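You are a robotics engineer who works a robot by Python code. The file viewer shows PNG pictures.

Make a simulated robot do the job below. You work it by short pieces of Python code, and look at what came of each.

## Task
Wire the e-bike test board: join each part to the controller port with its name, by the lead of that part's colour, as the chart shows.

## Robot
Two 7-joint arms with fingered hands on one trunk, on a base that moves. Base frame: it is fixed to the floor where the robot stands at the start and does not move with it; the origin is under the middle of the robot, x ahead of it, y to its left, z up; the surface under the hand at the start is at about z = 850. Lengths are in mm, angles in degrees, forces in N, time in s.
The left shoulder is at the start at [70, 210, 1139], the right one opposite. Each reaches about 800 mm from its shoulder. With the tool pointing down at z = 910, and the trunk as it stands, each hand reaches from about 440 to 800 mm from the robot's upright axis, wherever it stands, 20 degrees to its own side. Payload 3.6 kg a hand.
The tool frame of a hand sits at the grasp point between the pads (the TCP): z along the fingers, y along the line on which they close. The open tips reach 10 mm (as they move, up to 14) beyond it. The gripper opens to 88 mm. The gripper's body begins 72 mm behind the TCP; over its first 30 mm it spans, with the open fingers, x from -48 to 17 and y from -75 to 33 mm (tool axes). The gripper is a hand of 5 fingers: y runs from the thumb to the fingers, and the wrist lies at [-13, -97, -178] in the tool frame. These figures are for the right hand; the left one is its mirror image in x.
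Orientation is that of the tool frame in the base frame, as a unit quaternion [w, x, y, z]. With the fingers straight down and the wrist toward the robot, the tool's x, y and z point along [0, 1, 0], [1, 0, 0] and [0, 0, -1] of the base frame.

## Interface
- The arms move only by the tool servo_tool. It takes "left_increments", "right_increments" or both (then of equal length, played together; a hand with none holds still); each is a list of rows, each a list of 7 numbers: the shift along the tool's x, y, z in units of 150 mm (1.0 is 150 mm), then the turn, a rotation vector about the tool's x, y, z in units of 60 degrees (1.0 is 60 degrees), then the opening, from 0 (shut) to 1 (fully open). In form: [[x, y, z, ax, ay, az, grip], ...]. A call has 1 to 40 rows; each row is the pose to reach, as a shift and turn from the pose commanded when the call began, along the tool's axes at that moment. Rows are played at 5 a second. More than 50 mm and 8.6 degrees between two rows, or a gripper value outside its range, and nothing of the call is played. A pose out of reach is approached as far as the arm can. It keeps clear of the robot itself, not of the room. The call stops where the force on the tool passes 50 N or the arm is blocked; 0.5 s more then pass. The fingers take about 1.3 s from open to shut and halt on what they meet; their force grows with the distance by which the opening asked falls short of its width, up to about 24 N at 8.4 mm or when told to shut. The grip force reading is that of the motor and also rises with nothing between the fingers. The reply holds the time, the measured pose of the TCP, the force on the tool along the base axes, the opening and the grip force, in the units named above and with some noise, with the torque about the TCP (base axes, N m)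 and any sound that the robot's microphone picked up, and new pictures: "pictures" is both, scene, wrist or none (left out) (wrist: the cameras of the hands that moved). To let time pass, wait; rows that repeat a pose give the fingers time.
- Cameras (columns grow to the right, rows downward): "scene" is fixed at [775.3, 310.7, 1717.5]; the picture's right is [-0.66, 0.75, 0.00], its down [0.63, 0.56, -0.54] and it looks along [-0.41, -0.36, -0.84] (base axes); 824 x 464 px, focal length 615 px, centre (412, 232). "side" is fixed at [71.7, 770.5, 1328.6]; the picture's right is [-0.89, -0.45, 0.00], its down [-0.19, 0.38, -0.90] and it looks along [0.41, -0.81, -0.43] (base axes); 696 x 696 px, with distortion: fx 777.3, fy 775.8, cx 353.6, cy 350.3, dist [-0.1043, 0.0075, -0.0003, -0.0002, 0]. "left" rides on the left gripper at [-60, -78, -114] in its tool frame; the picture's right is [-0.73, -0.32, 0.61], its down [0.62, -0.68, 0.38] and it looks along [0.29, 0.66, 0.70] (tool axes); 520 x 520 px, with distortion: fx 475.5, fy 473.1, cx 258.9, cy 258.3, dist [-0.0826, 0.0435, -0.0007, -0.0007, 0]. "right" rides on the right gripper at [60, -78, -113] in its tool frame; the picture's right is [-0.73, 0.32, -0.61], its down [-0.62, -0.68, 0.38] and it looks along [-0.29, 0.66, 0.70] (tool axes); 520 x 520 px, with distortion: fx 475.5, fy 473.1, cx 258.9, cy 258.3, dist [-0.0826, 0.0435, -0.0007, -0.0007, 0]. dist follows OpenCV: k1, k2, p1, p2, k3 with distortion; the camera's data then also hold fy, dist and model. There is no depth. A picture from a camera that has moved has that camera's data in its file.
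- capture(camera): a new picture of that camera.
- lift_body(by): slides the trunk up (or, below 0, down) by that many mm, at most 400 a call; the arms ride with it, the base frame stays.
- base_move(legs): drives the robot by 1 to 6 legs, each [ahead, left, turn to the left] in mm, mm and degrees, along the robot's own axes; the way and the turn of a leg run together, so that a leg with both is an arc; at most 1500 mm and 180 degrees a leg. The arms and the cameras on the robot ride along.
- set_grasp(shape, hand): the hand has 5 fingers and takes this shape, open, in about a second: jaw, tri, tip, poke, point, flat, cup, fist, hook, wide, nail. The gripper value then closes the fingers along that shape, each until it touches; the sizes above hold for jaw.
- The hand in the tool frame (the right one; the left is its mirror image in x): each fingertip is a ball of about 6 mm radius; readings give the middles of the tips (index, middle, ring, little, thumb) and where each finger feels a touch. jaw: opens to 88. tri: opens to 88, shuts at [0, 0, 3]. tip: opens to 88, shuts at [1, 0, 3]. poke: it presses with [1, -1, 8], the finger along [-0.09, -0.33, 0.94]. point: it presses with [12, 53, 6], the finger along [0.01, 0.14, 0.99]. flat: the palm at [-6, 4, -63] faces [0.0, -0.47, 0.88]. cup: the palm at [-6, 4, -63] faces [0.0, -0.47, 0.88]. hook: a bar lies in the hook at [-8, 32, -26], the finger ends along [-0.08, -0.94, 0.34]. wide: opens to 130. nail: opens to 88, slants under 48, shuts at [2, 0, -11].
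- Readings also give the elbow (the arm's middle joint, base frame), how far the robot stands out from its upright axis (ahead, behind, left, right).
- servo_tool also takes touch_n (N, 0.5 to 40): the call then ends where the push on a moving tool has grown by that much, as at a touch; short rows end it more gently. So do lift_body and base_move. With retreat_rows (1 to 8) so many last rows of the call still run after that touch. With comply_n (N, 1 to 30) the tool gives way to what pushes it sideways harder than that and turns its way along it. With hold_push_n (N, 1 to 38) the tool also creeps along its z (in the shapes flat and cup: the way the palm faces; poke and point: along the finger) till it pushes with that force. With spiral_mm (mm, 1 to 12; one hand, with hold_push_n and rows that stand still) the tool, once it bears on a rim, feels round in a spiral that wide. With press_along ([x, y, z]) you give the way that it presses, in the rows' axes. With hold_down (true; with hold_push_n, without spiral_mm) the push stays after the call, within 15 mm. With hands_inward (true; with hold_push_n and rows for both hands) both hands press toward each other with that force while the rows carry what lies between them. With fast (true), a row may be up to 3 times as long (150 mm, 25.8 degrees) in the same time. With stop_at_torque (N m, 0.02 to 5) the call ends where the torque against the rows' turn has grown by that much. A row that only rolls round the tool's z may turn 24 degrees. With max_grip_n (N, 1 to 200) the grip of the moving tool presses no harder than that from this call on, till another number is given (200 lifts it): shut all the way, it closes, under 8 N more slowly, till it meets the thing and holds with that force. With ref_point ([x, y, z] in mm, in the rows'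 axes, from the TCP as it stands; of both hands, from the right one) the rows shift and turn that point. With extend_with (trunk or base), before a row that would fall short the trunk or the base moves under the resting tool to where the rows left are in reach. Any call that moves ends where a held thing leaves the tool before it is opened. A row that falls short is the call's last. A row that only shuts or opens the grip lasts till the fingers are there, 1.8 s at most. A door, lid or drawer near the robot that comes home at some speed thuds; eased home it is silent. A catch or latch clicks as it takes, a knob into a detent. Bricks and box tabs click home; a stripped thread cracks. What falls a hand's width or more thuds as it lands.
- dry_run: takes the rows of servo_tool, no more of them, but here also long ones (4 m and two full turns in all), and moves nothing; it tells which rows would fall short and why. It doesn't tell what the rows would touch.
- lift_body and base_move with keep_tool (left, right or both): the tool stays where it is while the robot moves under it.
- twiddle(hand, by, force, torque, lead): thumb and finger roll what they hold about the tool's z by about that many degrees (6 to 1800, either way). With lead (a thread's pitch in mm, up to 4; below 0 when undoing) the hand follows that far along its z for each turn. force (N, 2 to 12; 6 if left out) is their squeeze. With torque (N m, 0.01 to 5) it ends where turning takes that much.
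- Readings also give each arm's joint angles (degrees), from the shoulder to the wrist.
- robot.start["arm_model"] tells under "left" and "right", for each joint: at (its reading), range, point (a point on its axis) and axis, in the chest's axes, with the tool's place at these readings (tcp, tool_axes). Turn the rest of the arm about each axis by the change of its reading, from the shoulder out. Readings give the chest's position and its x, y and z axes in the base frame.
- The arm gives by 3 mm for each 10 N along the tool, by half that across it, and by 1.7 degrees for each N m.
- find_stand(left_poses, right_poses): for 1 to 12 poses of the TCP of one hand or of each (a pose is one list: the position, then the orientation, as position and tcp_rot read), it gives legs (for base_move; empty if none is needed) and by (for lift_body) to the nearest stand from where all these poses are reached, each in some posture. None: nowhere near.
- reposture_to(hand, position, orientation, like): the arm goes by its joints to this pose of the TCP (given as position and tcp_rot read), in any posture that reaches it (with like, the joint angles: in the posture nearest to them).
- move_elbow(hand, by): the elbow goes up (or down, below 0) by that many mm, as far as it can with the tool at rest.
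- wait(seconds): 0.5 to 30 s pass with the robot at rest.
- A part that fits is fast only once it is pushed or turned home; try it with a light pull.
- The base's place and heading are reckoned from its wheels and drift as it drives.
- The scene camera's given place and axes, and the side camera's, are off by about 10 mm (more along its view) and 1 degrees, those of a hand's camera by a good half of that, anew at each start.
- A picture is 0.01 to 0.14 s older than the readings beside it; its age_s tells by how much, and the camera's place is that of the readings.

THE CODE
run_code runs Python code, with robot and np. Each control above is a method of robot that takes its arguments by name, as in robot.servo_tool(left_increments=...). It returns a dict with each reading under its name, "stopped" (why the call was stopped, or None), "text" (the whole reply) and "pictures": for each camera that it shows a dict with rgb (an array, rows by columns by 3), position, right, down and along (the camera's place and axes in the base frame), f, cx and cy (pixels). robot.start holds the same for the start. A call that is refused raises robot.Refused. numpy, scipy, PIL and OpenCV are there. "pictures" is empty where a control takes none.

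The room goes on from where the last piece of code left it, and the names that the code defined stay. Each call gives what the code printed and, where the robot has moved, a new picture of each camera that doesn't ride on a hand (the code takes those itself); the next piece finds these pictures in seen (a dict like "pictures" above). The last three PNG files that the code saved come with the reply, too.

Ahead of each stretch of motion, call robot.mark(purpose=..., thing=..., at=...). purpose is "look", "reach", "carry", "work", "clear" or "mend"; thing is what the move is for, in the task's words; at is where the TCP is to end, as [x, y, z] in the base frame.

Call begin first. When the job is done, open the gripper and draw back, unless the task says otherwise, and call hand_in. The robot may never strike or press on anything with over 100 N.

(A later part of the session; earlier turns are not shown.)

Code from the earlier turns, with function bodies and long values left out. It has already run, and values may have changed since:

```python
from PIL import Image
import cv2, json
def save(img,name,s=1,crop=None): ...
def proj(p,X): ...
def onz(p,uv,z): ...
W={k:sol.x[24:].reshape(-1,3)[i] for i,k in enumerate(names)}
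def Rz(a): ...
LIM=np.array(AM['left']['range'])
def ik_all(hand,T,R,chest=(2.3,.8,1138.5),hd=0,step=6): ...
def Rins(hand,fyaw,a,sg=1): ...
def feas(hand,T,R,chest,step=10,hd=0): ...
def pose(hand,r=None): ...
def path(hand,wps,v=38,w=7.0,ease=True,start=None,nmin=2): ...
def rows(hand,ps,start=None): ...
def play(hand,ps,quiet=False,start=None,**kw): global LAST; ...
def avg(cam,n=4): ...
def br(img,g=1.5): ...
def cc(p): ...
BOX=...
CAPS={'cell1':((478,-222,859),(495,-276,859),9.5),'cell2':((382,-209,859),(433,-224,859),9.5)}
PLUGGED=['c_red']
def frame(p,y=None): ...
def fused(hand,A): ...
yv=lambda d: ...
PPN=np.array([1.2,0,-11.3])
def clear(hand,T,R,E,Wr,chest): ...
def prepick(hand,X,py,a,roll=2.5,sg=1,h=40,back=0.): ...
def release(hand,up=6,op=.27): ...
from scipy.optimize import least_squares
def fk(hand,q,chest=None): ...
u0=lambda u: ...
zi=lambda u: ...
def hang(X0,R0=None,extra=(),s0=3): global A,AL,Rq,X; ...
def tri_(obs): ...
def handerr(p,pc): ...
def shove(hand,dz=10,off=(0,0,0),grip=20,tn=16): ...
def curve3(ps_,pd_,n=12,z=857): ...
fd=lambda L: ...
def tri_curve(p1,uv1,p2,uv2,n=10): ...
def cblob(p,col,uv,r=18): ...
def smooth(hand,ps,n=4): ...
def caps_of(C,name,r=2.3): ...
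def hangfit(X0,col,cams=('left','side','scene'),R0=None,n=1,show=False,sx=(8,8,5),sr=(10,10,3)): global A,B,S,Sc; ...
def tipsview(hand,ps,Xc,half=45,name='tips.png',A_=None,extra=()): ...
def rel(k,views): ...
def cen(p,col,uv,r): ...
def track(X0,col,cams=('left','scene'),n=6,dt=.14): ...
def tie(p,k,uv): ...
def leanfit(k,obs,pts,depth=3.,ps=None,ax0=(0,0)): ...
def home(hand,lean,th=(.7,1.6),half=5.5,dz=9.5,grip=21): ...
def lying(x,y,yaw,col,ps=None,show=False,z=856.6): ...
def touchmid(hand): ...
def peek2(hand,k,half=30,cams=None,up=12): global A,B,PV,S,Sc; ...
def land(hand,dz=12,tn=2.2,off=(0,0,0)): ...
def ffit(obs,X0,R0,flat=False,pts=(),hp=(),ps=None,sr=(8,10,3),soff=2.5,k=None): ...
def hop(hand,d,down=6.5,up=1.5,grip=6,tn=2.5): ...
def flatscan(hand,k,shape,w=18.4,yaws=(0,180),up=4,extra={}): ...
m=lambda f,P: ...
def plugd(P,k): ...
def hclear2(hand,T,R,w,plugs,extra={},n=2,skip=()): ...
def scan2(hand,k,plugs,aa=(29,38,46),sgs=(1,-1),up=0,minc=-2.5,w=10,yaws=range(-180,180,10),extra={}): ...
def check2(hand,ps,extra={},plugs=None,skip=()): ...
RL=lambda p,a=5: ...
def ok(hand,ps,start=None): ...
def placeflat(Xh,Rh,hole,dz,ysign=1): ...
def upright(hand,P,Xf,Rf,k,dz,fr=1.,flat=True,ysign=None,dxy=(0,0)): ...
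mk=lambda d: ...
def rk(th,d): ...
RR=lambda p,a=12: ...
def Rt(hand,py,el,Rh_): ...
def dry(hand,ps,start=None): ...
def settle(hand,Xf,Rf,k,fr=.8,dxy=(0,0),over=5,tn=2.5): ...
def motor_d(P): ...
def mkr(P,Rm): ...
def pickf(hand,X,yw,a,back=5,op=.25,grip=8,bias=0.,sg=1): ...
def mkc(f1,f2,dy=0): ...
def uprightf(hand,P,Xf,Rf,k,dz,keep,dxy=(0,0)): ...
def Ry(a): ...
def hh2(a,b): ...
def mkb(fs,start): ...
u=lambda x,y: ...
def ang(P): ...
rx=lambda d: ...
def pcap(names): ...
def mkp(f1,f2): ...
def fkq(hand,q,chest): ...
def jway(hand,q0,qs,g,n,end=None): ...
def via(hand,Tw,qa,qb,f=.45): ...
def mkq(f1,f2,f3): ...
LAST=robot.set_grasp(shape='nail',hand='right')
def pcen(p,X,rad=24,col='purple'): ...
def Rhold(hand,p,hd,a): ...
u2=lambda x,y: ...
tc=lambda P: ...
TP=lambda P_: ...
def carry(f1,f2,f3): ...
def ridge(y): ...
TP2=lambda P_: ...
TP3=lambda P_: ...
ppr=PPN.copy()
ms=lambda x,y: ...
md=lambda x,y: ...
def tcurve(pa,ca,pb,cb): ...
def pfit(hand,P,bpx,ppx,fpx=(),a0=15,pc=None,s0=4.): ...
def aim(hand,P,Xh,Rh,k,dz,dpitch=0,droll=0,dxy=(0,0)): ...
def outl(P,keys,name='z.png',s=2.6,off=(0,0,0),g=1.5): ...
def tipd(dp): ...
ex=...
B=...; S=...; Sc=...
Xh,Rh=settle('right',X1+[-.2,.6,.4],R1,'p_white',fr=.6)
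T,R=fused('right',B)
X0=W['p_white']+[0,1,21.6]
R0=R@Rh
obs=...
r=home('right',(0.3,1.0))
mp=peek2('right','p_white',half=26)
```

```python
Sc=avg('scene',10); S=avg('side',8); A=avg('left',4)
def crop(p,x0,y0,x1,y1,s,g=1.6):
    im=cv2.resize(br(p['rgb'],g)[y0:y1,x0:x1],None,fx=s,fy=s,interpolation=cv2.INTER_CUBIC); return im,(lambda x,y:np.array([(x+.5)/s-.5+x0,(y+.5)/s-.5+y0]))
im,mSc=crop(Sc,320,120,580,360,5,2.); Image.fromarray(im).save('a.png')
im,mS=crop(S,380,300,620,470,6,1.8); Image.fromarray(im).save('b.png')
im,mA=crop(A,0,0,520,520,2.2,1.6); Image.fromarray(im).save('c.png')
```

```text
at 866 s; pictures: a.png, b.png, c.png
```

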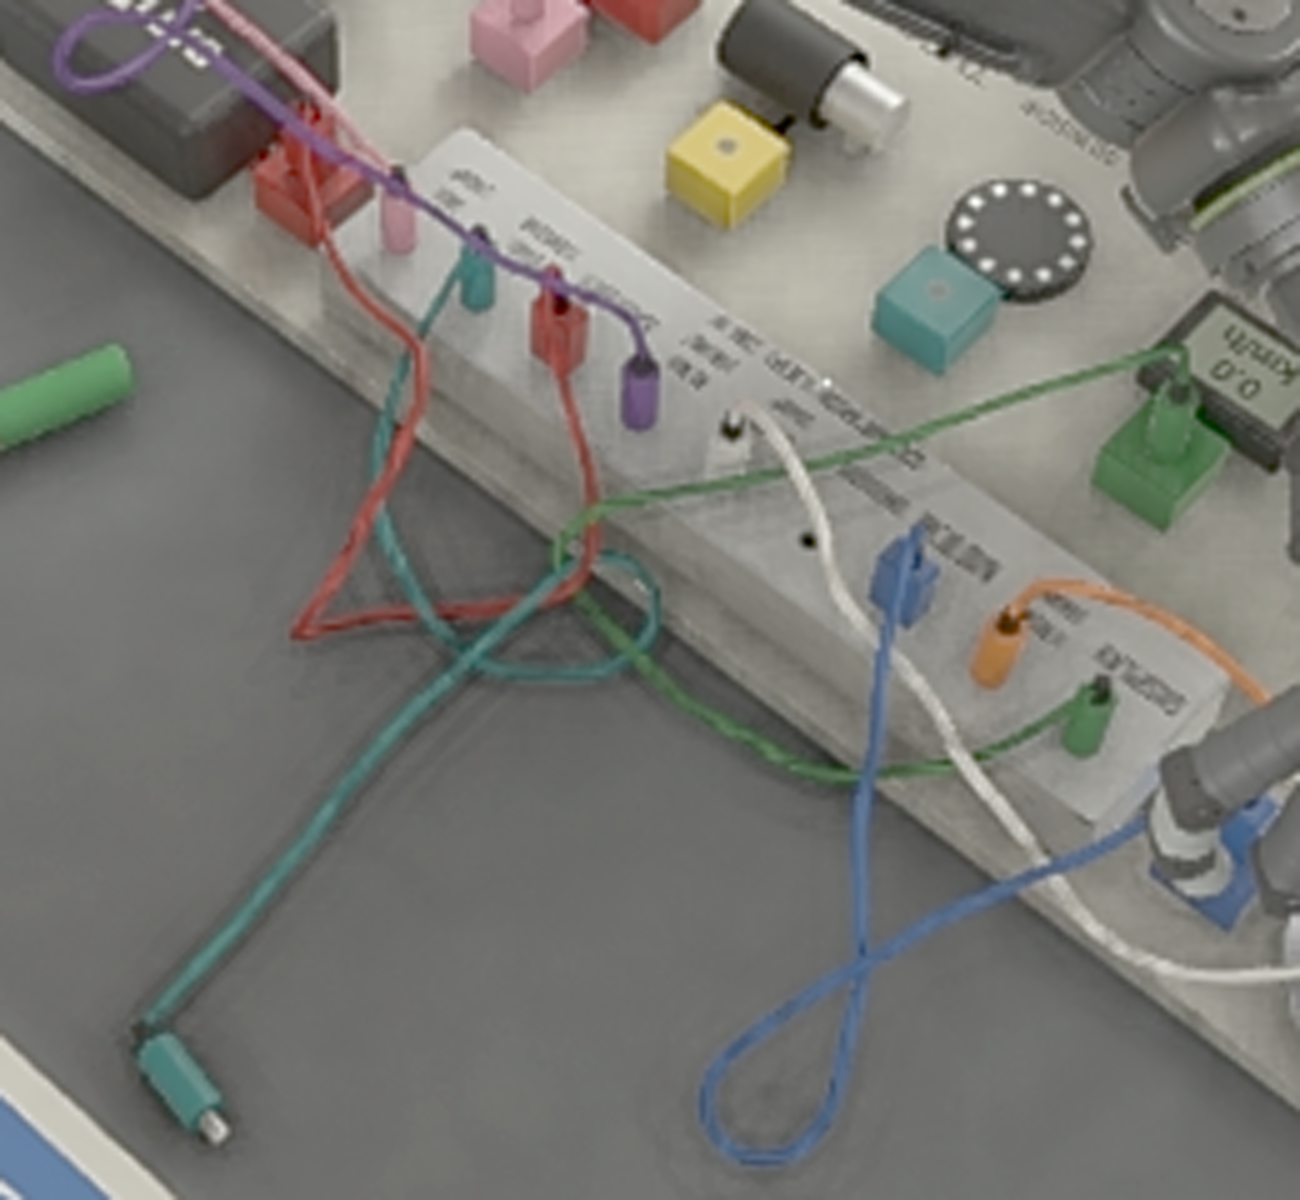

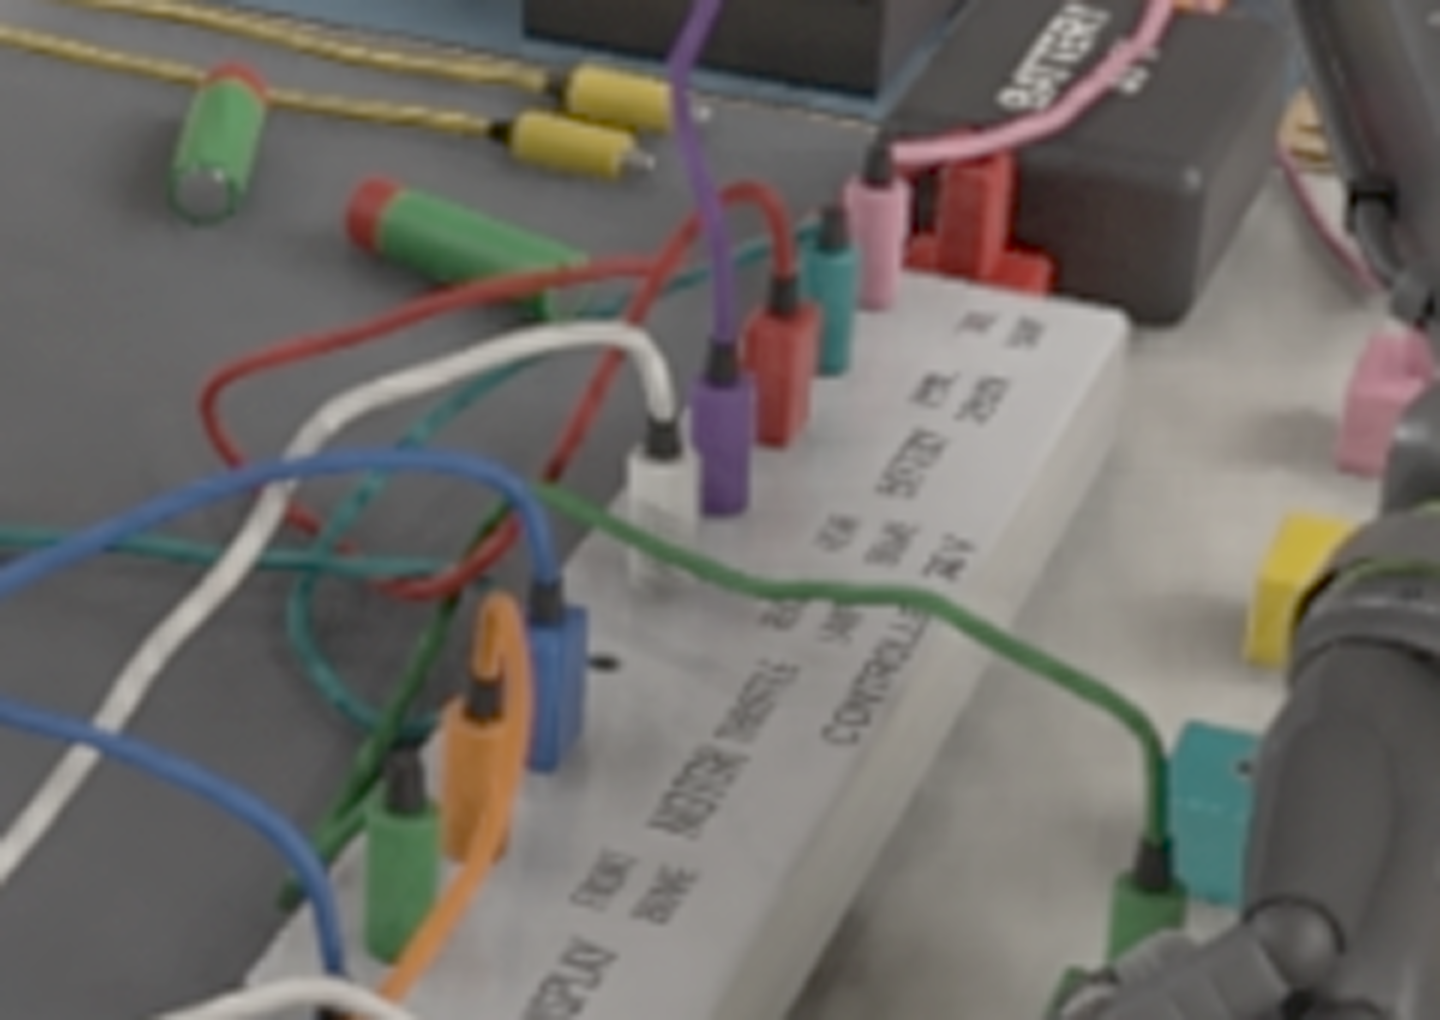

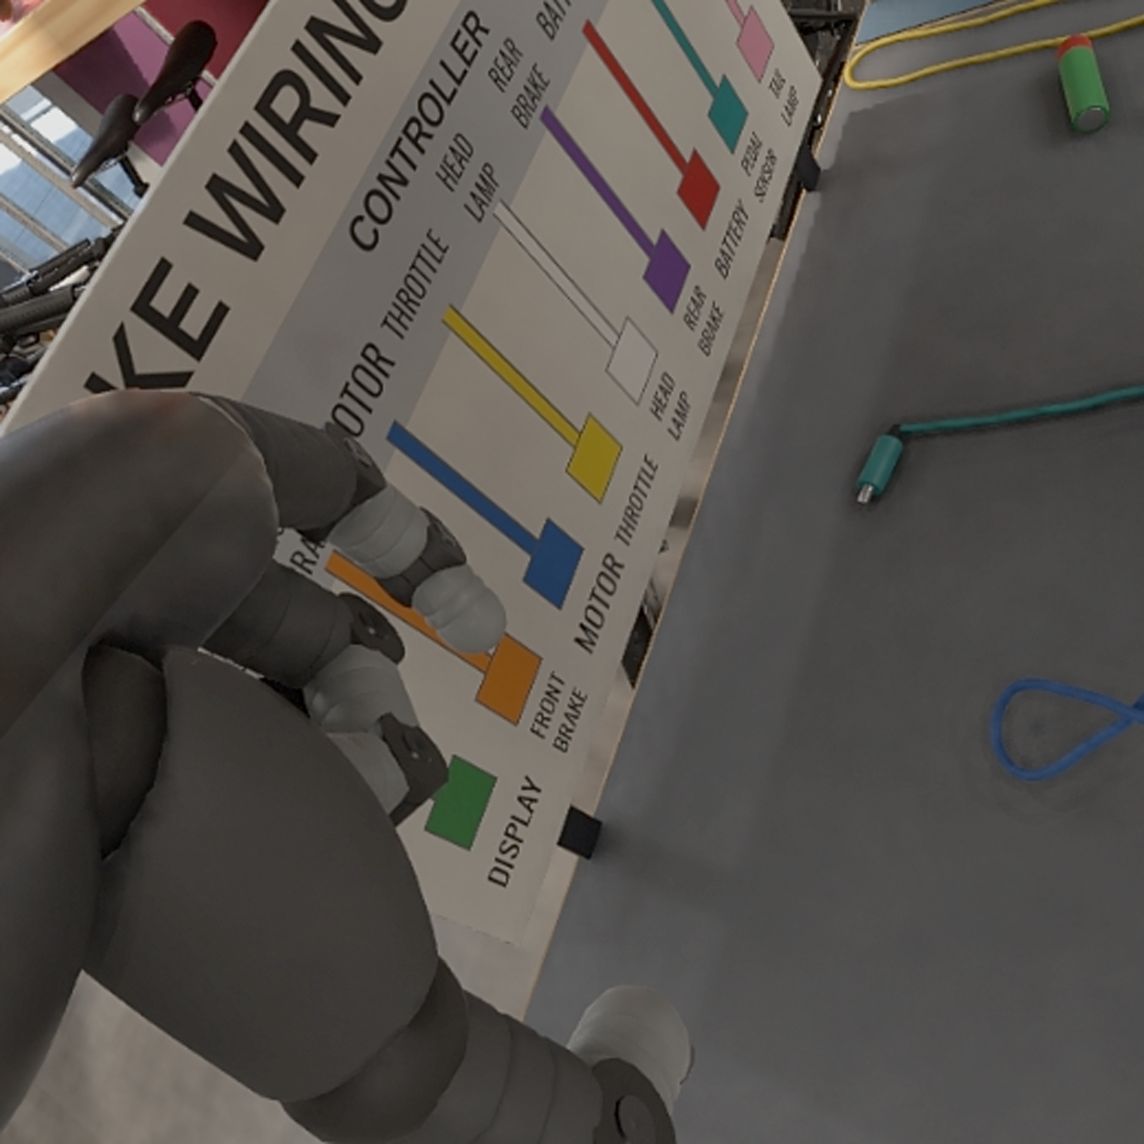

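```python
print(list(ex.keys())[:80], len(ex)); print(BOX.keys(),CAPS.keys())
X,yaw=lying(555,-4,80,'teal',ps=[S,Sc,A],show=True); print(X,yaw)
te2=X.copy(); te2y=yaw
ch=np.array(LAST['chest position'])
for a in (22,26,30):
    for roll in (0,2.5,8):
        T,R=prepick('right',X,yaw,a,roll,1,0); f=feas('right',T,R,ch,10); print(a,roll,int(f[0]),f[1].round(),hclear2('right',T,R,22,PLUGGED,ex,2))
scan2('right','p_teal',PLUGGED,aa=(20,28,36),sgs=(1,),minc=0,extra=ex)
scan2('left','p_teal',PLUGGED,aa=(20,28,36),sgs=(1,),minc=0,extra=ex)
```

```text
['bl0', 'bl1', 'bl2', 'bl3', 'bl4', 'bl5', 'bl6', 'bl7', 'bl8', 'bl9', 'or0', 'or1', 'or2', 'or3', 'or4', 'g0', 'g1', 'g2', 'g3', 'ws', 'pl1'] 21
dict_keys(['mat', 'board', 'ctl', 'batt', 'motor', 'shaft', 'chart', 'tail', 'thr', 'rb', 'fb', 'disp', 'pack', 'stand', 'stand2', 'p_purple', 'p_pink', 'p_yellow', 'p_teal', 'p_green', 'p_white', 'p_red', 'p_blue', 'p_orange']) dict_keys(['cell1', 'cell2', 'hl'])
autofit [ 0.94  3.01  1.2   1.03 -0.77 -0.09] n [20, 23, 21] medres 0.84 X [552.25  -2.3  855.66] axis [0.19 0.98 0.01] tip [556.84  21.26 855.98]
[552.25  -2.3  855.66] 78.97047990566689
22 0 35 [ 43.  13. -87.  59.   6. -36. 105.] [(4.3, 'mat', 0), (53.2, 'chart', 7)]
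22 2.5 35 [ 44.  13. -86.  59.  11. -36. 101.] [(3.6, 'mat', 0), (52.5, 'chart', 7)]
22 8 35 [ 50.  12. -95.  57.  25. -34.  99.] [(2.0, 'mat', 0), (51.2, 'chart', 7)]
26 0 37 [ 42.  14. -86.  59.   3. -32. 109.] [(3.1, 'mat', 51), (53.4, 'chart', 7)]
26 2.5 36 [ 43.  14. -85.  59.   9. -32. 104.] [(2.3, 'mat', 51), (52.7, 'chart', 7)]
26 8 36 [ 49.  13. -94.  57.  23. -30. 103.] [(0.6, 'mat', 51), (51.5, 'chart', 7)]
30 0 37 [ 42.  15. -85.  59.  -0. -28. 113.] [(-0.0, 'mat', 51), (53.6, 'chart', 7)]
30 2.5 37 [ 47.  15. -95.  59.   6. -27. 119.] [(-0.8, 'mat', 51), (53.0, 'chart', 7)]
30 8 37 [ 48.  14. -94.  57.  21. -26. 106.] [(-2.5, 'mat', 51), (51.7, 'chart', 7)]
right p_teal sg 1 a 20 10:m1 c7 board/78 | 20:m8 c7 board/79 | 70:m8 c4 ctl/79
right p_teal sg 1 a 28 10:m6 c20 thr/21 | 20:m25 c15 thr/75 | 30:m25 c3 thr/75 | 40:m26 c2 tail/78 | 50:m27 c2 p_pink/79 | 60:m27 c2 p_pink/79 | 70:m27 c5 ctl/79
right p_teal sg 1 a 36 10:m14 c25 thr/19 | 20:m21 c24 thr/75 | 30:m22 c16 thr/75 | 40:m22 c21 tail/77 | 50:m24 c6 p_pink/79 | 60:m26 c6 p_pink/79 | 70:m29 c15 ctl/79 | 80:m32 c7 ctl/75 | 90:m33 c0 c_pink/79
left p_teal sg 1 a 20 -30:m8 c5 disp/75 | -20:m8 c2 disp/75
left p_teal sg 1 a 28 -30:m26 c10 hl/79 | -20:m23 c14 disp/75
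left p_teal sg 1 a 36 -30:m22 c11 g0/68 | -20:m22 c25 g0/68 | -10:m4 c32 board/0
at 866 s; pictures: fit.png
```

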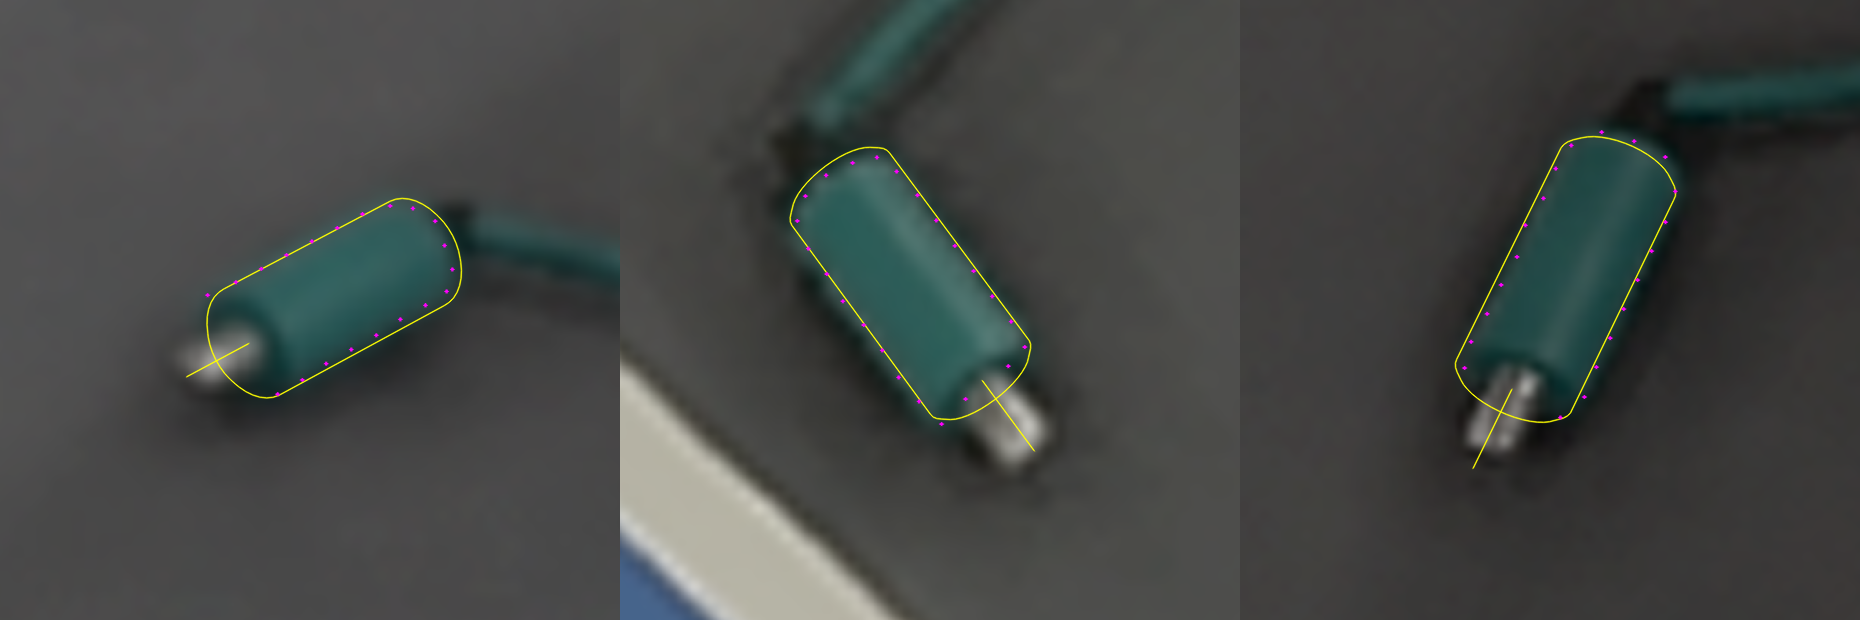

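```python
print(LIM.T)
def sols(hand,T,R,step=10,n=14):
    out=[]
    for m_,q,E,Wr in ik_all(hand,T,R,ch,0,step):
        s=min(m_,clear(hand,np.array(T),R,E,Wr,ch))
        if s>0: out.append((int(s),q.round().astype(int).tolist(),E.round().astype(int).tolist()))
    for o in sorted(out,key=lambda o:(o[1][5]>0,o[1][2]))[:60]: print('  ',o)
Tp,Rp=prepick('right',te2,te2y,27,2,1,0); print('pick'); sols('right',Tp,Rp,15)
Ri=Rins('right',20,28); Ti=W['p_teal']+[0,0,24.4]-Ri@(PPN*[1,1,1]); print('ins'); sols('right',Ti,Ri,15)
print(LAST['right_joint angles'],PPN,ppr)
```

```text
[[ -66.  -23. -147.    2. -164.  -81. -172.]
 [ 170.  147.  147.  144.  164.   81.  172.]]
pick
   (13, [65, 6, -134, 59, 6, -28, 157], [339, -221, 1235])
   (27, [59, 11, -120, 59, 7, -29, 141], [325, -239, 1213])
   (36, [52, 13, -105, 59, 8, -30, 126], [307, -251, 1190])
   (37, [45, 14, -90, 59, 7, -31, 111], [285, -256, 1167])
   (36, [38, 13, -75, 59, 7, -32, 96], [262, -252, 1146])
   (33, [31, 11, -61, 59, 6, -32, 82], [239, -240, 1127])
   (29, [25, 6, -47, 59, 4, -33, 68], [218, -221, 1113])
   (23, [20, 1, -33, 59, 3, -34, 55], [200, -197, 1103])
   (17, [17, -6, -20, 59, 1, -34, 41], [186, -169, 1100])
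   (10, [15, -13, -7, 59, -1, -34, 28], [177, -138, 1102])
   (3, [15, -20, 6, 59, -2, -34, 14], [174, -108, 1111])
ins
   (1, [44, 25, -146, 111, -68, -67, 40], [249, -323, 1160])
   (14, [35, 34, -132, 111, -73, -55, 35], [204, -363, 1152])
   (31, [22, 41, -116, 111, -79, -43, 31], [151, -390, 1147])
   (33, [6, 44, -96, 111, -85, -30, 28], [93, -402, 1143])
   (33, [-10, 43, -76, 111, -92, -18, 27], [33, -399, 1143])
   (33, [-25, 39, -57, 111, -114, -5, 41], [-24, -380, 1144])
   (0, [170, 137, 104, 111, -92, -18, 27], [33, -399, 1143])
   (5, [155, 141, 123, 111, -114, -5, 41], [-24, -380, 1144])
   (1, [44, 25, -146, 111, 112, 67, -140], [249, -323, 1160])
   (14, [35, 34, -132, 111, 107, 55, -145], [204, -363, 1152])
   (22, [22, 41, -116, 111, 101, 43, -149], [151, -390, 1147])
   (19, [6, 44, -96, 111, 95, 30, -152], [93, -402, 1143])
   (18, [-10, 43, -76, 111, 88, 18, -153], [33, -399, 1143])
   (32, [-25, 39, -57, 111, 66, 5, -139], [-24, -380, 1144])
   (29, [-36, 31, -42, 111, -77, 8, -4], [-74, -348, 1148])
   (22, [-44, 21, -29, 111, -90, 21, 1], [-115, -304, 1154])
   (16, [-49, 10, -19, 111, -97, 33, 0], [-142, -251, 1162])
   (13, [-52, -2, -10, 111, -103, 46, -4], [-155, -193, 1171])
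   (0, [170, 137, 104, 111, 88, 18, -153], [33, -399, 1143])
   (5, [155, 141, 123, 111, 66, 5, -139], [-24, -380, 1144])
[32.8, 6.2, -124.1, 91.6, 124.1, 41.0, -151.2] [  1.2   0.  -11.3] [  1.2   0.  -11.3]
at 866 s; pictures: none, as the robot has not moved
```

```python
T,R=pose('right'); q0=np.array(LAST['right_joint angles'])
f_=R[:,2]
wp=[(T-f_*14+[0,0,3],R,.2),(T-f_*30+[0,0,14],R,.2),(T-f_*30+[8,-10,70],R,.25),(np.array([215,130,1010.]),R,.25)]
ps1=path('right',wp,v=24,w=6)
exx=dict(ex)
check2('right',ps1,exx); ok('right',ps1)
Tp,Rp=prepick('right',te2-yv(te2y)*3,te2y,27,2,1,45)
def near(hand,T,R,ql,step=5):
    c=[(np.abs(q-ql).sum(),q) for m_,q,E,Wr in ik_all(hand,T,R,ch,0,step) if m_>0]
    return min(c,key=lambda x:x[0])[1]
qa=near('right',wp[-1][0],R,q0); qb=near('right',Tp+[-25,0,70],Rp,np.array([45,14,-90,59,7,-31,111]))
print(qa.round(),qb.round())
for f in (.35,.5):
    qv=via('right',np.array([380,60,1050.]),qa,qb,f); print(qv.round(),fk('right',qv,ch)[0].round(),fk('right',qv,ch)[1].round(2).tolist())
```

```text
right 9 margin [30, 27, 25, 27, 30, 26, 23, 21, 20]
  clear [((4.2, 'hl', 6), 0), ((14.1, 'in_p_white', 0), 1), ((24.2, 'in_p_white', 0), 2), ((33.1, 'g0', 18), 3)]
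every row is in reach
[  49.   19. -123.  123.  142.   48. -166.] [ 52.  28. -88.  92.  15. -51. 108.]
[  61.   40. -103.  113.   98.    0.  -71.] [ 380.   60. 1050.] [[-0.89, -0.26, 0.37], [-0.02, 0.84, 0.54], [-0.45, 0.47, -0.76]]
[  58.   40. -100.  111.   79.    0.  -29.] [ 380.   60. 1050.] [[-0.98, 0.08, 0.16], [0.16, 0.82, 0.56], [-0.09, 0.57, -0.82]]
at 866 s; pictures: scene, side
```

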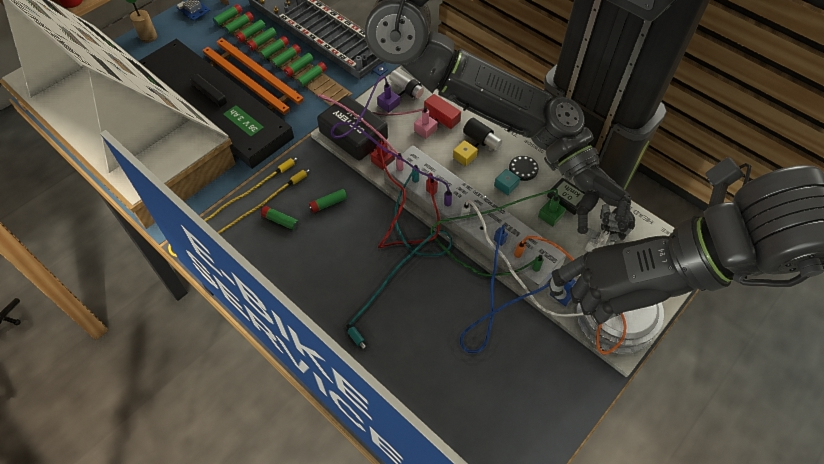

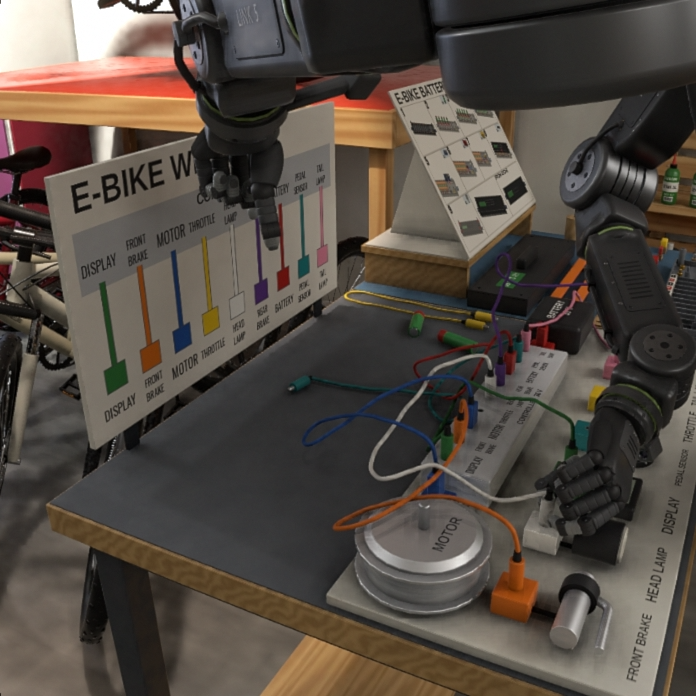

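```python
def jposes(hand,Q,g,n=8,o0=np.zeros(3)):
    out=[]; N=len(Q)-1
    for i in range(N):
        for s in np.linspace(0,1,n+1)[1:]:
            T_,R_,_,_=fk(hand,np.array(Q[i])*(1-s)+np.array(Q[i+1])*s,ch); out.append((T_+o0*(1-(i+s)/N),R_,g))
    return out
wp=[(T-f_*14+[0,0,3],R,.2),(T-f_*30+[0,0,14],R,.2),(T-f_*30+[8,-10,75],R,.25)]
qa=near('right',wp[-1][0],R,q0)
qv=via('right',np.array([330,70,1030.]),qa,qb,.42); print(qa.round(),qv.round(),qb.round())
wj=jposes('right',[qa,qv,qb],.25,5)
ps=path('right',wp+wj+[(Tp,Rp,.25)],v=34,w=7.5)
print(len(ps)); print([p[0].round().astype(int).tolist() for p in ps])
check2('right',ps,exx); 
print(min(hh2(pose('left')+(.68,),p) if False else 0 for p in ps))
if len(ps)<=40: ok('right',ps)
```

```text
[  38.   12. -123.  115.  138.   50. -169.] [  54.   39. -102.  114.   87.    0.  -53.] [ 52.  28. -88.  92.  15. -51. 108.]
31
[[173, 179, 903], [165, 170, 932], [168, 165, 963], [179, 162, 984], [196, 161, 994], [215, 158, 1003], [234, 153, 1012], [253, 143, 1020], [274, 128, 1026], [295, 108, 1029], [317, 85, 1030], [330, 71, 1025], [334, 67, 1015], [338, 64, 1005], [344, 61, 996], [353, 57, 988], [362, 53, 980], [374, 49, 974], [387, 44, 968], [400, 40, 963], [415, 35, 960], [431, 31, 958], [446, 26, 957], [462, 21, 956], [479, 16, 958], [496, 10, 960], [512, 4, 963], [528, 0, 957], [540, -1, 930], [548, -1, 906], [552, -1, 895]]
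right 31 margin [34, 26, 29, 29, 28, 28, 28, 29, 29, 29, 29, 30, 31, 33, 35, 36, 38, 39, 41, 42, 43, 44, 41, 41, 41, 38, 35, 34, 38, 42, 42]
  clear [((2.7, 'ws', 0), 14), ((4.2, 'ws', 3), 15), ((7.0, 'hl', 5), 0), ((12.3, 'ws', 0), 13)]
0
right hand would fall short: row 23, 24, 25, 26, 27, 28, 29, 30, 31 (row 23: joint 3, 5 at its end (1 is at the shoulder); short by 6.0 mm and 5.0 degrees; another posture of the arm reaches the last pose; with extend_with the robot looks for a place from which the rows are in reach)
at 866 s; pictures: scene, side
```

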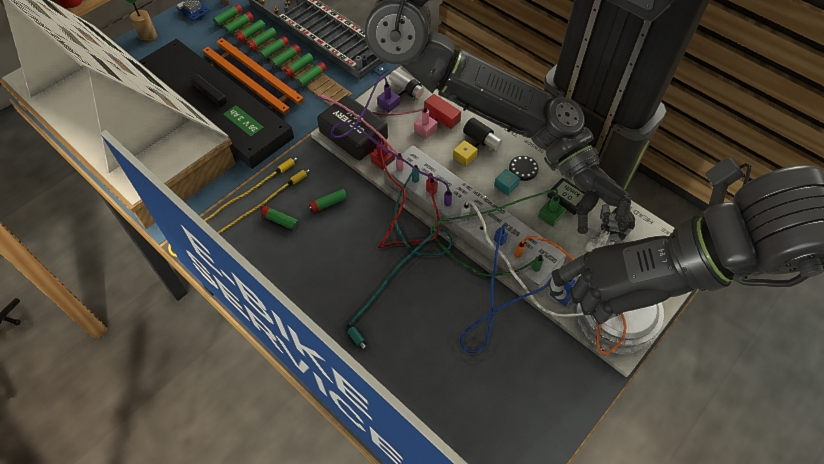

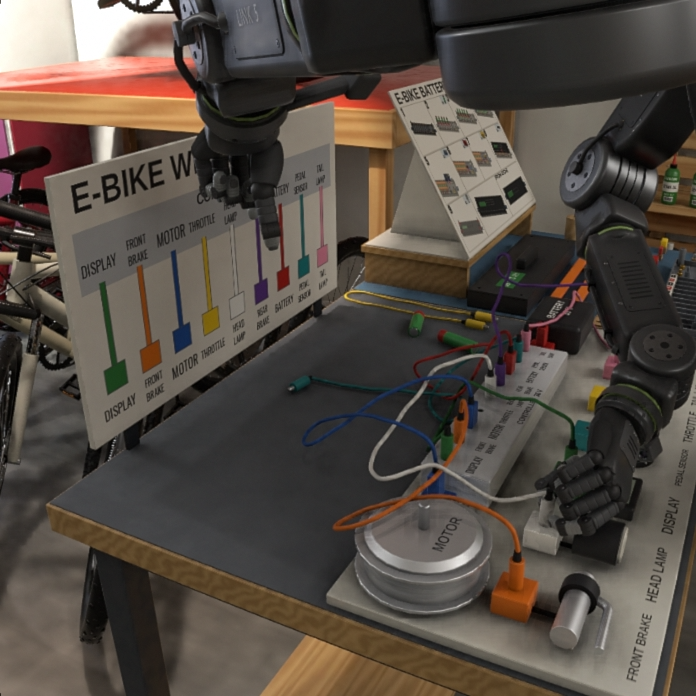

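```python
def dr(hand,ps,start=None):
    return robot.dry_run(**{hand+'_increments':rows(hand,ps,start)})['text'].split('\n')[0]
good=[]
for Tw in ([330,70,1050.],[300,90,1040.],[380,40,1050.]):
  for q3 in (-135,-122,-110,-98):
    for q5 in (120,95,70):
        def r_(q): return np.r_[(fk('right',q,ch)[0]-Tw)/3,(q[2]-q3)/1.,(q[4]-q5)/1.,q[5]/.3,(q[6]+q5-25)/2]
        qv=least_squares(r_,np.array([54,39,q3,114,q5,0,25-q5])).x
        e6=np.eye(7)[5]
        wj=jposes('right',[qa,qv+14*e6+(qa-qv)*.15*(1-e6)*[1,1,1,1,0,0,0],qv-14*e6+(qb-qv)*.15*[1,1,1,1,0,0,0],qb],.25,4)
        wj=[(p+[0,0,max(0,(1030-max(0,p[0]-400)*.45)-p[2])*(i>=6)],R_,g) for i,(p,R_,g) in enumerate(wj)]
        ps=path('right',wp+wj+[(Tp,Rp,.25)],v=36,w=7.8)
        if len(ps)>40: print('long',len(ps)); continue
        t=dr('right',ps); print(Tw,q3,q5,len(ps),t[:130])
        if 'every row' in t: good.append((Tw,q3,q5,ps))
```

```text
[330, 70, 1050.0] -135 120 36 right hand would fall short: row 24, 25, 26, 27, 28, 29, 30, 31, 32, 33, 34, 35, 36 (row 24: joint 3, 5 at its end (1 is at the sh
[330, 70, 1050.0] -135 95 36 right hand would fall short: row 24, 25, 26, 27, 28, 29, 30, 31, 32, 33, 34, 35, 36 (row 24: joint 3, 5 at its end (1 is at the sh
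[330, 70, 1050.0] -135 70 38 every row is in reach
[330, 70, 1050.0] -122 120 34 right hand would fall short: row 23, 24, 25, 26, 27, 28, 29, 30, 31, 32, 33, 34 (row 23: joint 3, 5 at its end (1 is at the should
[330, 70, 1050.0] -122 95 34 every row is in reach
[330, 70, 1050.0] -122 70 35 every row is in reach
[330, 70, 1050.0] -110 120 34 right hand would fall short: row 23, 24, 25, 26, 27, 28, 29, 30, 31, 32, 33, 34 (row 23: joint 3, 5 at its end (1 is at the should
[330, 70, 1050.0] -110 95 34 every row is in reach
[330, 70, 1050.0] -110 70 34 every row is in reach
[330, 70, 1050.0] -98 120 34 every row is in reach
[330, 70, 1050.0] -98 95 34 every row is in reach
[330, 70, 1050.0] -98 70 34 every row is in reach
[300, 90, 1040.0] -135 120 36 right hand would fall short: row 24, 25, 26, 27, 28, 29, 30, 31, 32, 33, 34, 35, 36 (row 24: joint 3, 5 at its end (1 is at the sh
[300, 90, 1040.0] -135 95 37 right hand would fall short: row 25, 26, 27, 28, 29, 30, 31, 32, 33, 34, 35, 36, 37 (row 25: joint 3, 5 at its end (1 is at the sh
[300, 90, 1040.0] -135 70 39 every row is in reach
[300, 90, 1040.0] -122 120 34 right hand would fall short: row 23, 24, 25, 26, 27, 28, 29, 30, 31, 32, 33, 34 (row 23: joint 3, 5 at its end (1 is at the should
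[300, 90, 1040.0] -122 95 35 every row is in reach
[300, 90, 1040.0] -122 70 36 every row is in reach
[300, 90, 1040.0] -110 120 34 right hand would fall short: row 23, 24, 25, 26, 27, 28, 29, 30, 31, 32, 33, 34 (row 23: joint 3, 5 at its end (1 is at the should
[300, 90, 1040.0] -110 95 34 right hand would fall short: row 23, 24, 25, 26, 27, 28, 29, 30, 31, 32, 33, 34 (row 23: joint 3, 5 at its end (1 is at the should
[300, 90, 1040.0] -110 70 35 every row is in reach
[300, 90, 1040.0] -98 120 34 every row is in reach
[300, 90, 1040.0] -98 95 34 right hand would fall short: row 24, 25, 26, 27, 28, 29, 30, 31, 32, 33, 34 (row 24: joint 3, 5 at its end (1 is at the shoulder);
[300, 90, 1040.0] -98 70 34 every row is in reach
[380, 40, 1050.0] -135 120 36 right hand would fall short: row 23, 24, 25, 26, 27, 28, 29, 30, 31, 32, 33, 34, 35, 36 (row 23: joint 3, 5 at its end (1 is at th
[380, 40, 1050.0] -135 95 36 right hand would fall short: row 22, 23, 24, 25, 26, 27, 28, 29, 30, 31, 32, 33, 34, 35, 36 (row 22: joint 3, 5 at its end (1 is a
[380, 40, 1050.0] -135 70 36 every row is in reach
[380, 40, 1050.0] -122 120 35 right hand would fall short: row 23, 24, 25, 26, 27, 28, 29, 30, 31, 32, 33, 34, 35 (row 23: joint 3, 5 at its end (1 is at the sh
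[380, 40, 1050.0] -122 95 34 every row is in reach
[380, 40, 1050.0] -122 70 34 every row is in reach
[380, 40, 1050.0] -110 120 34 right hand would fall short: row 23, 24, 25, 26, 27, 28, 29, 30, 31, 32, 33, 34 (row 23: joint 3, 5 at its end (1 is at the should
[380, 40, 1050.0] -110 95 34 every row is in reach
[380, 40, 1050.0] -110 70 34 every row is in reach
[380, 40, 1050.0] -98 120 34 every row is in reach
[380, 40, 1050.0] -98 95 33 every row is in reach
[380, 40, 1050.0] -98 70 33 every row is in reach
at 866 s; pictures: scene, side
```

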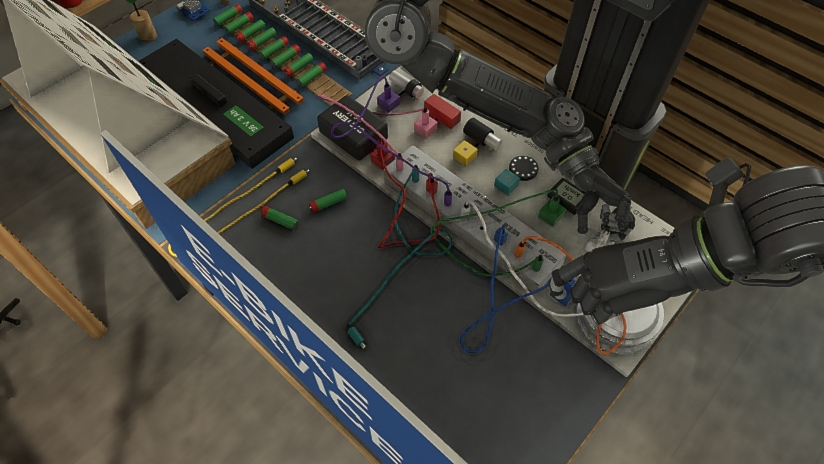

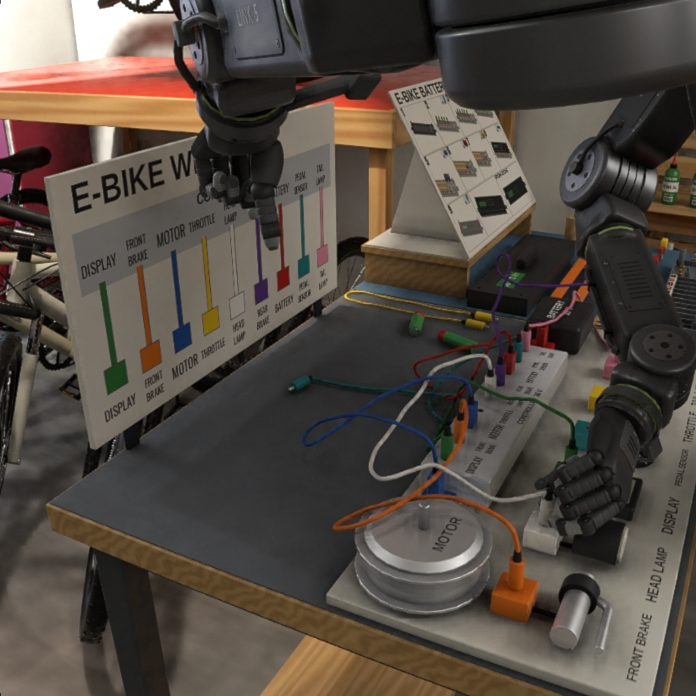

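```python
ps=[g for g in good if g[0][0]==380 and g[1]==-110 and g[2]==70][0][3]
ps=[(T-f_*5+[0,0,2],R,.2)]+ps
print([p[0].round().astype(int).tolist() for p in ps])
check2('right',ps,exx); print(min(hh2(pose('left'),p) for p in ps))
if ok('right',ps):
    robot.mark(purpose='clear',thing='white lead',at=[168,165,965])
    play('right',ps[:4],quiet=True,max_grip_n=6); print(LAST['right_force'],LAST['stopped'])
    robot.mark(purpose='reach',thing='teal lead, free plug',at=Tp.round().tolist())
    if ok('right',ps[4:]): play('right',ps[4:])
B=avg('right',3); S=avg('side',6); Sc=avg('scene',6); save(br(B['rgb'],1.4),'b.png',2)
```

```text
[[180, 184, 896], [173, 179, 904], [165, 170, 934], [169, 164, 966], [185, 160, 989], [208, 158, 1003], [232, 153, 1017], [256, 145, 1033], [281, 131, 1048], [307, 111, 1058], [332, 90, 1062], [349, 74, 1052], [362, 58, 1037], [375, 39, 1031], [385, 25, 1030], [390, 21, 1030], [395, 20, 1030], [400, 18, 1029], [406, 16, 1027], [413, 15, 1024], [420, 14, 1021], [427, 13, 1018], [436, 12, 1014], [445, 12, 1010], [455, 11, 1005], [464, 10, 1001], [474, 9, 997], [485, 7, 992], [496, 5, 987], [507, 3, 982], [518, 1, 977], [529, -1, 962], [540, -1, 932], [548, -1, 907], [552, -1, 895]]
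right 35 margin [28, 33, 26, 30, 28, 28, 28, 28, 28, 28, 28, 29, 30, 30, 29, 29, 30, 30, 31, 32, 33, 34, 36, 37, 38, 40, 39, 38, 36, 35, 33, 33, 38, 42, 42]
  clear [((0.7, 'in_p_white', 31), 0), ((7.3, 'hl', 5), 1), ((23.1, 'in_p_white', 0), 2), ((37.5, 'ws', 0), 12)]
169.34827543648808
every row is in reach
[0.2, -0.5, -0.5] None
every row is in reach
t 874.3 right pos [553.5, -2.3, 896.7] F [-0.2, 0.0, 0.9] M [0.01, 0.0, 0.03] w 21.1 gf 0.0 q [29.0, 14.6, -56.1, 72.8, 8.7, -42.4, 77.4] chest 1382.2 stopped None
   > right joints allow a turn about the tool's z of: [90.0, -90.0]
at 874 s; pictures: scene, side, b.png
```

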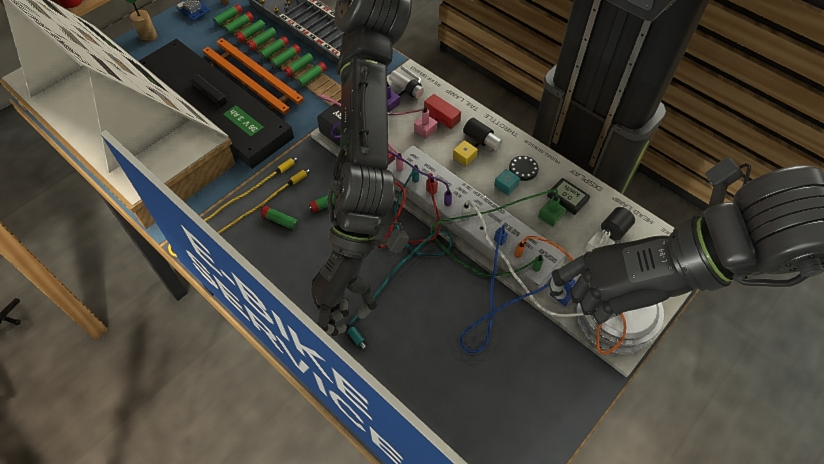

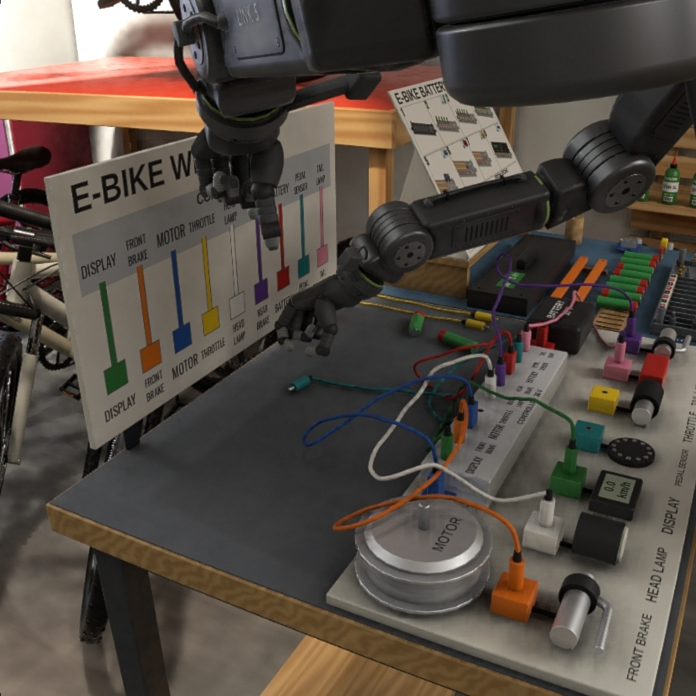

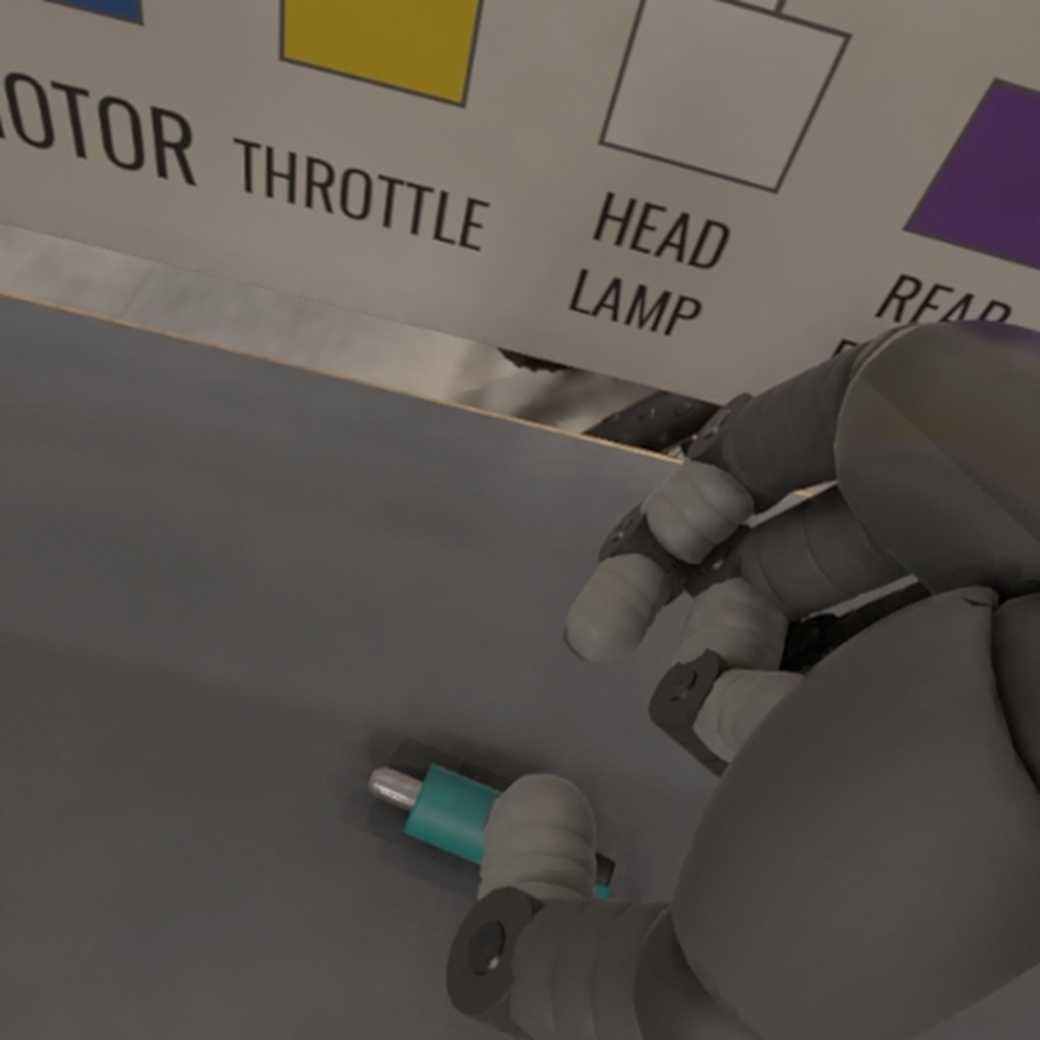

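```python
q=cc(B)
h=lambda x,y:np.array([(x+.5)/2-.5,(y+.5)/2-.5])
R0=frame(yv(te2y),np.cross([0,0,1.],yv(te2y)))
print(proj(q,te2+24*yv(te2y))*2, onz(q,h(370,781),856.5), onz(q,h(610,868),856.5))
obs=[(B,'b',[h(*p) for p in [(436,765),(460,775),(495,790),(408,833),(440,846),(478,861),(425,785)]]),(B,'p',[h(*p) for p in [(385,767),(415,778),(385,801),(405,809),(370,781)]])]
X,Rf,off=ffit(obs,np.array([te2[0],te2[1],856.5]),R0,False,ps=[B,S,Sc],sr=(1,3,1),soff=.1)
```

```text
[373.25 770.1 ] [554.42  21.42 856.5 ] [548.19 -24.02 856.5 ]
ffit [-0.4  0.  -2.6 -0.6 -0.   0.   0.  -0.   0. ] res [ 0.6  0.  -0.5  0.6 -0.1 -0.7 -0.5 -0.4  0.   0.1 -0.2  0.1] axis [0.18 0.98 0.  ]
at 874 s; pictures: fit.png
```

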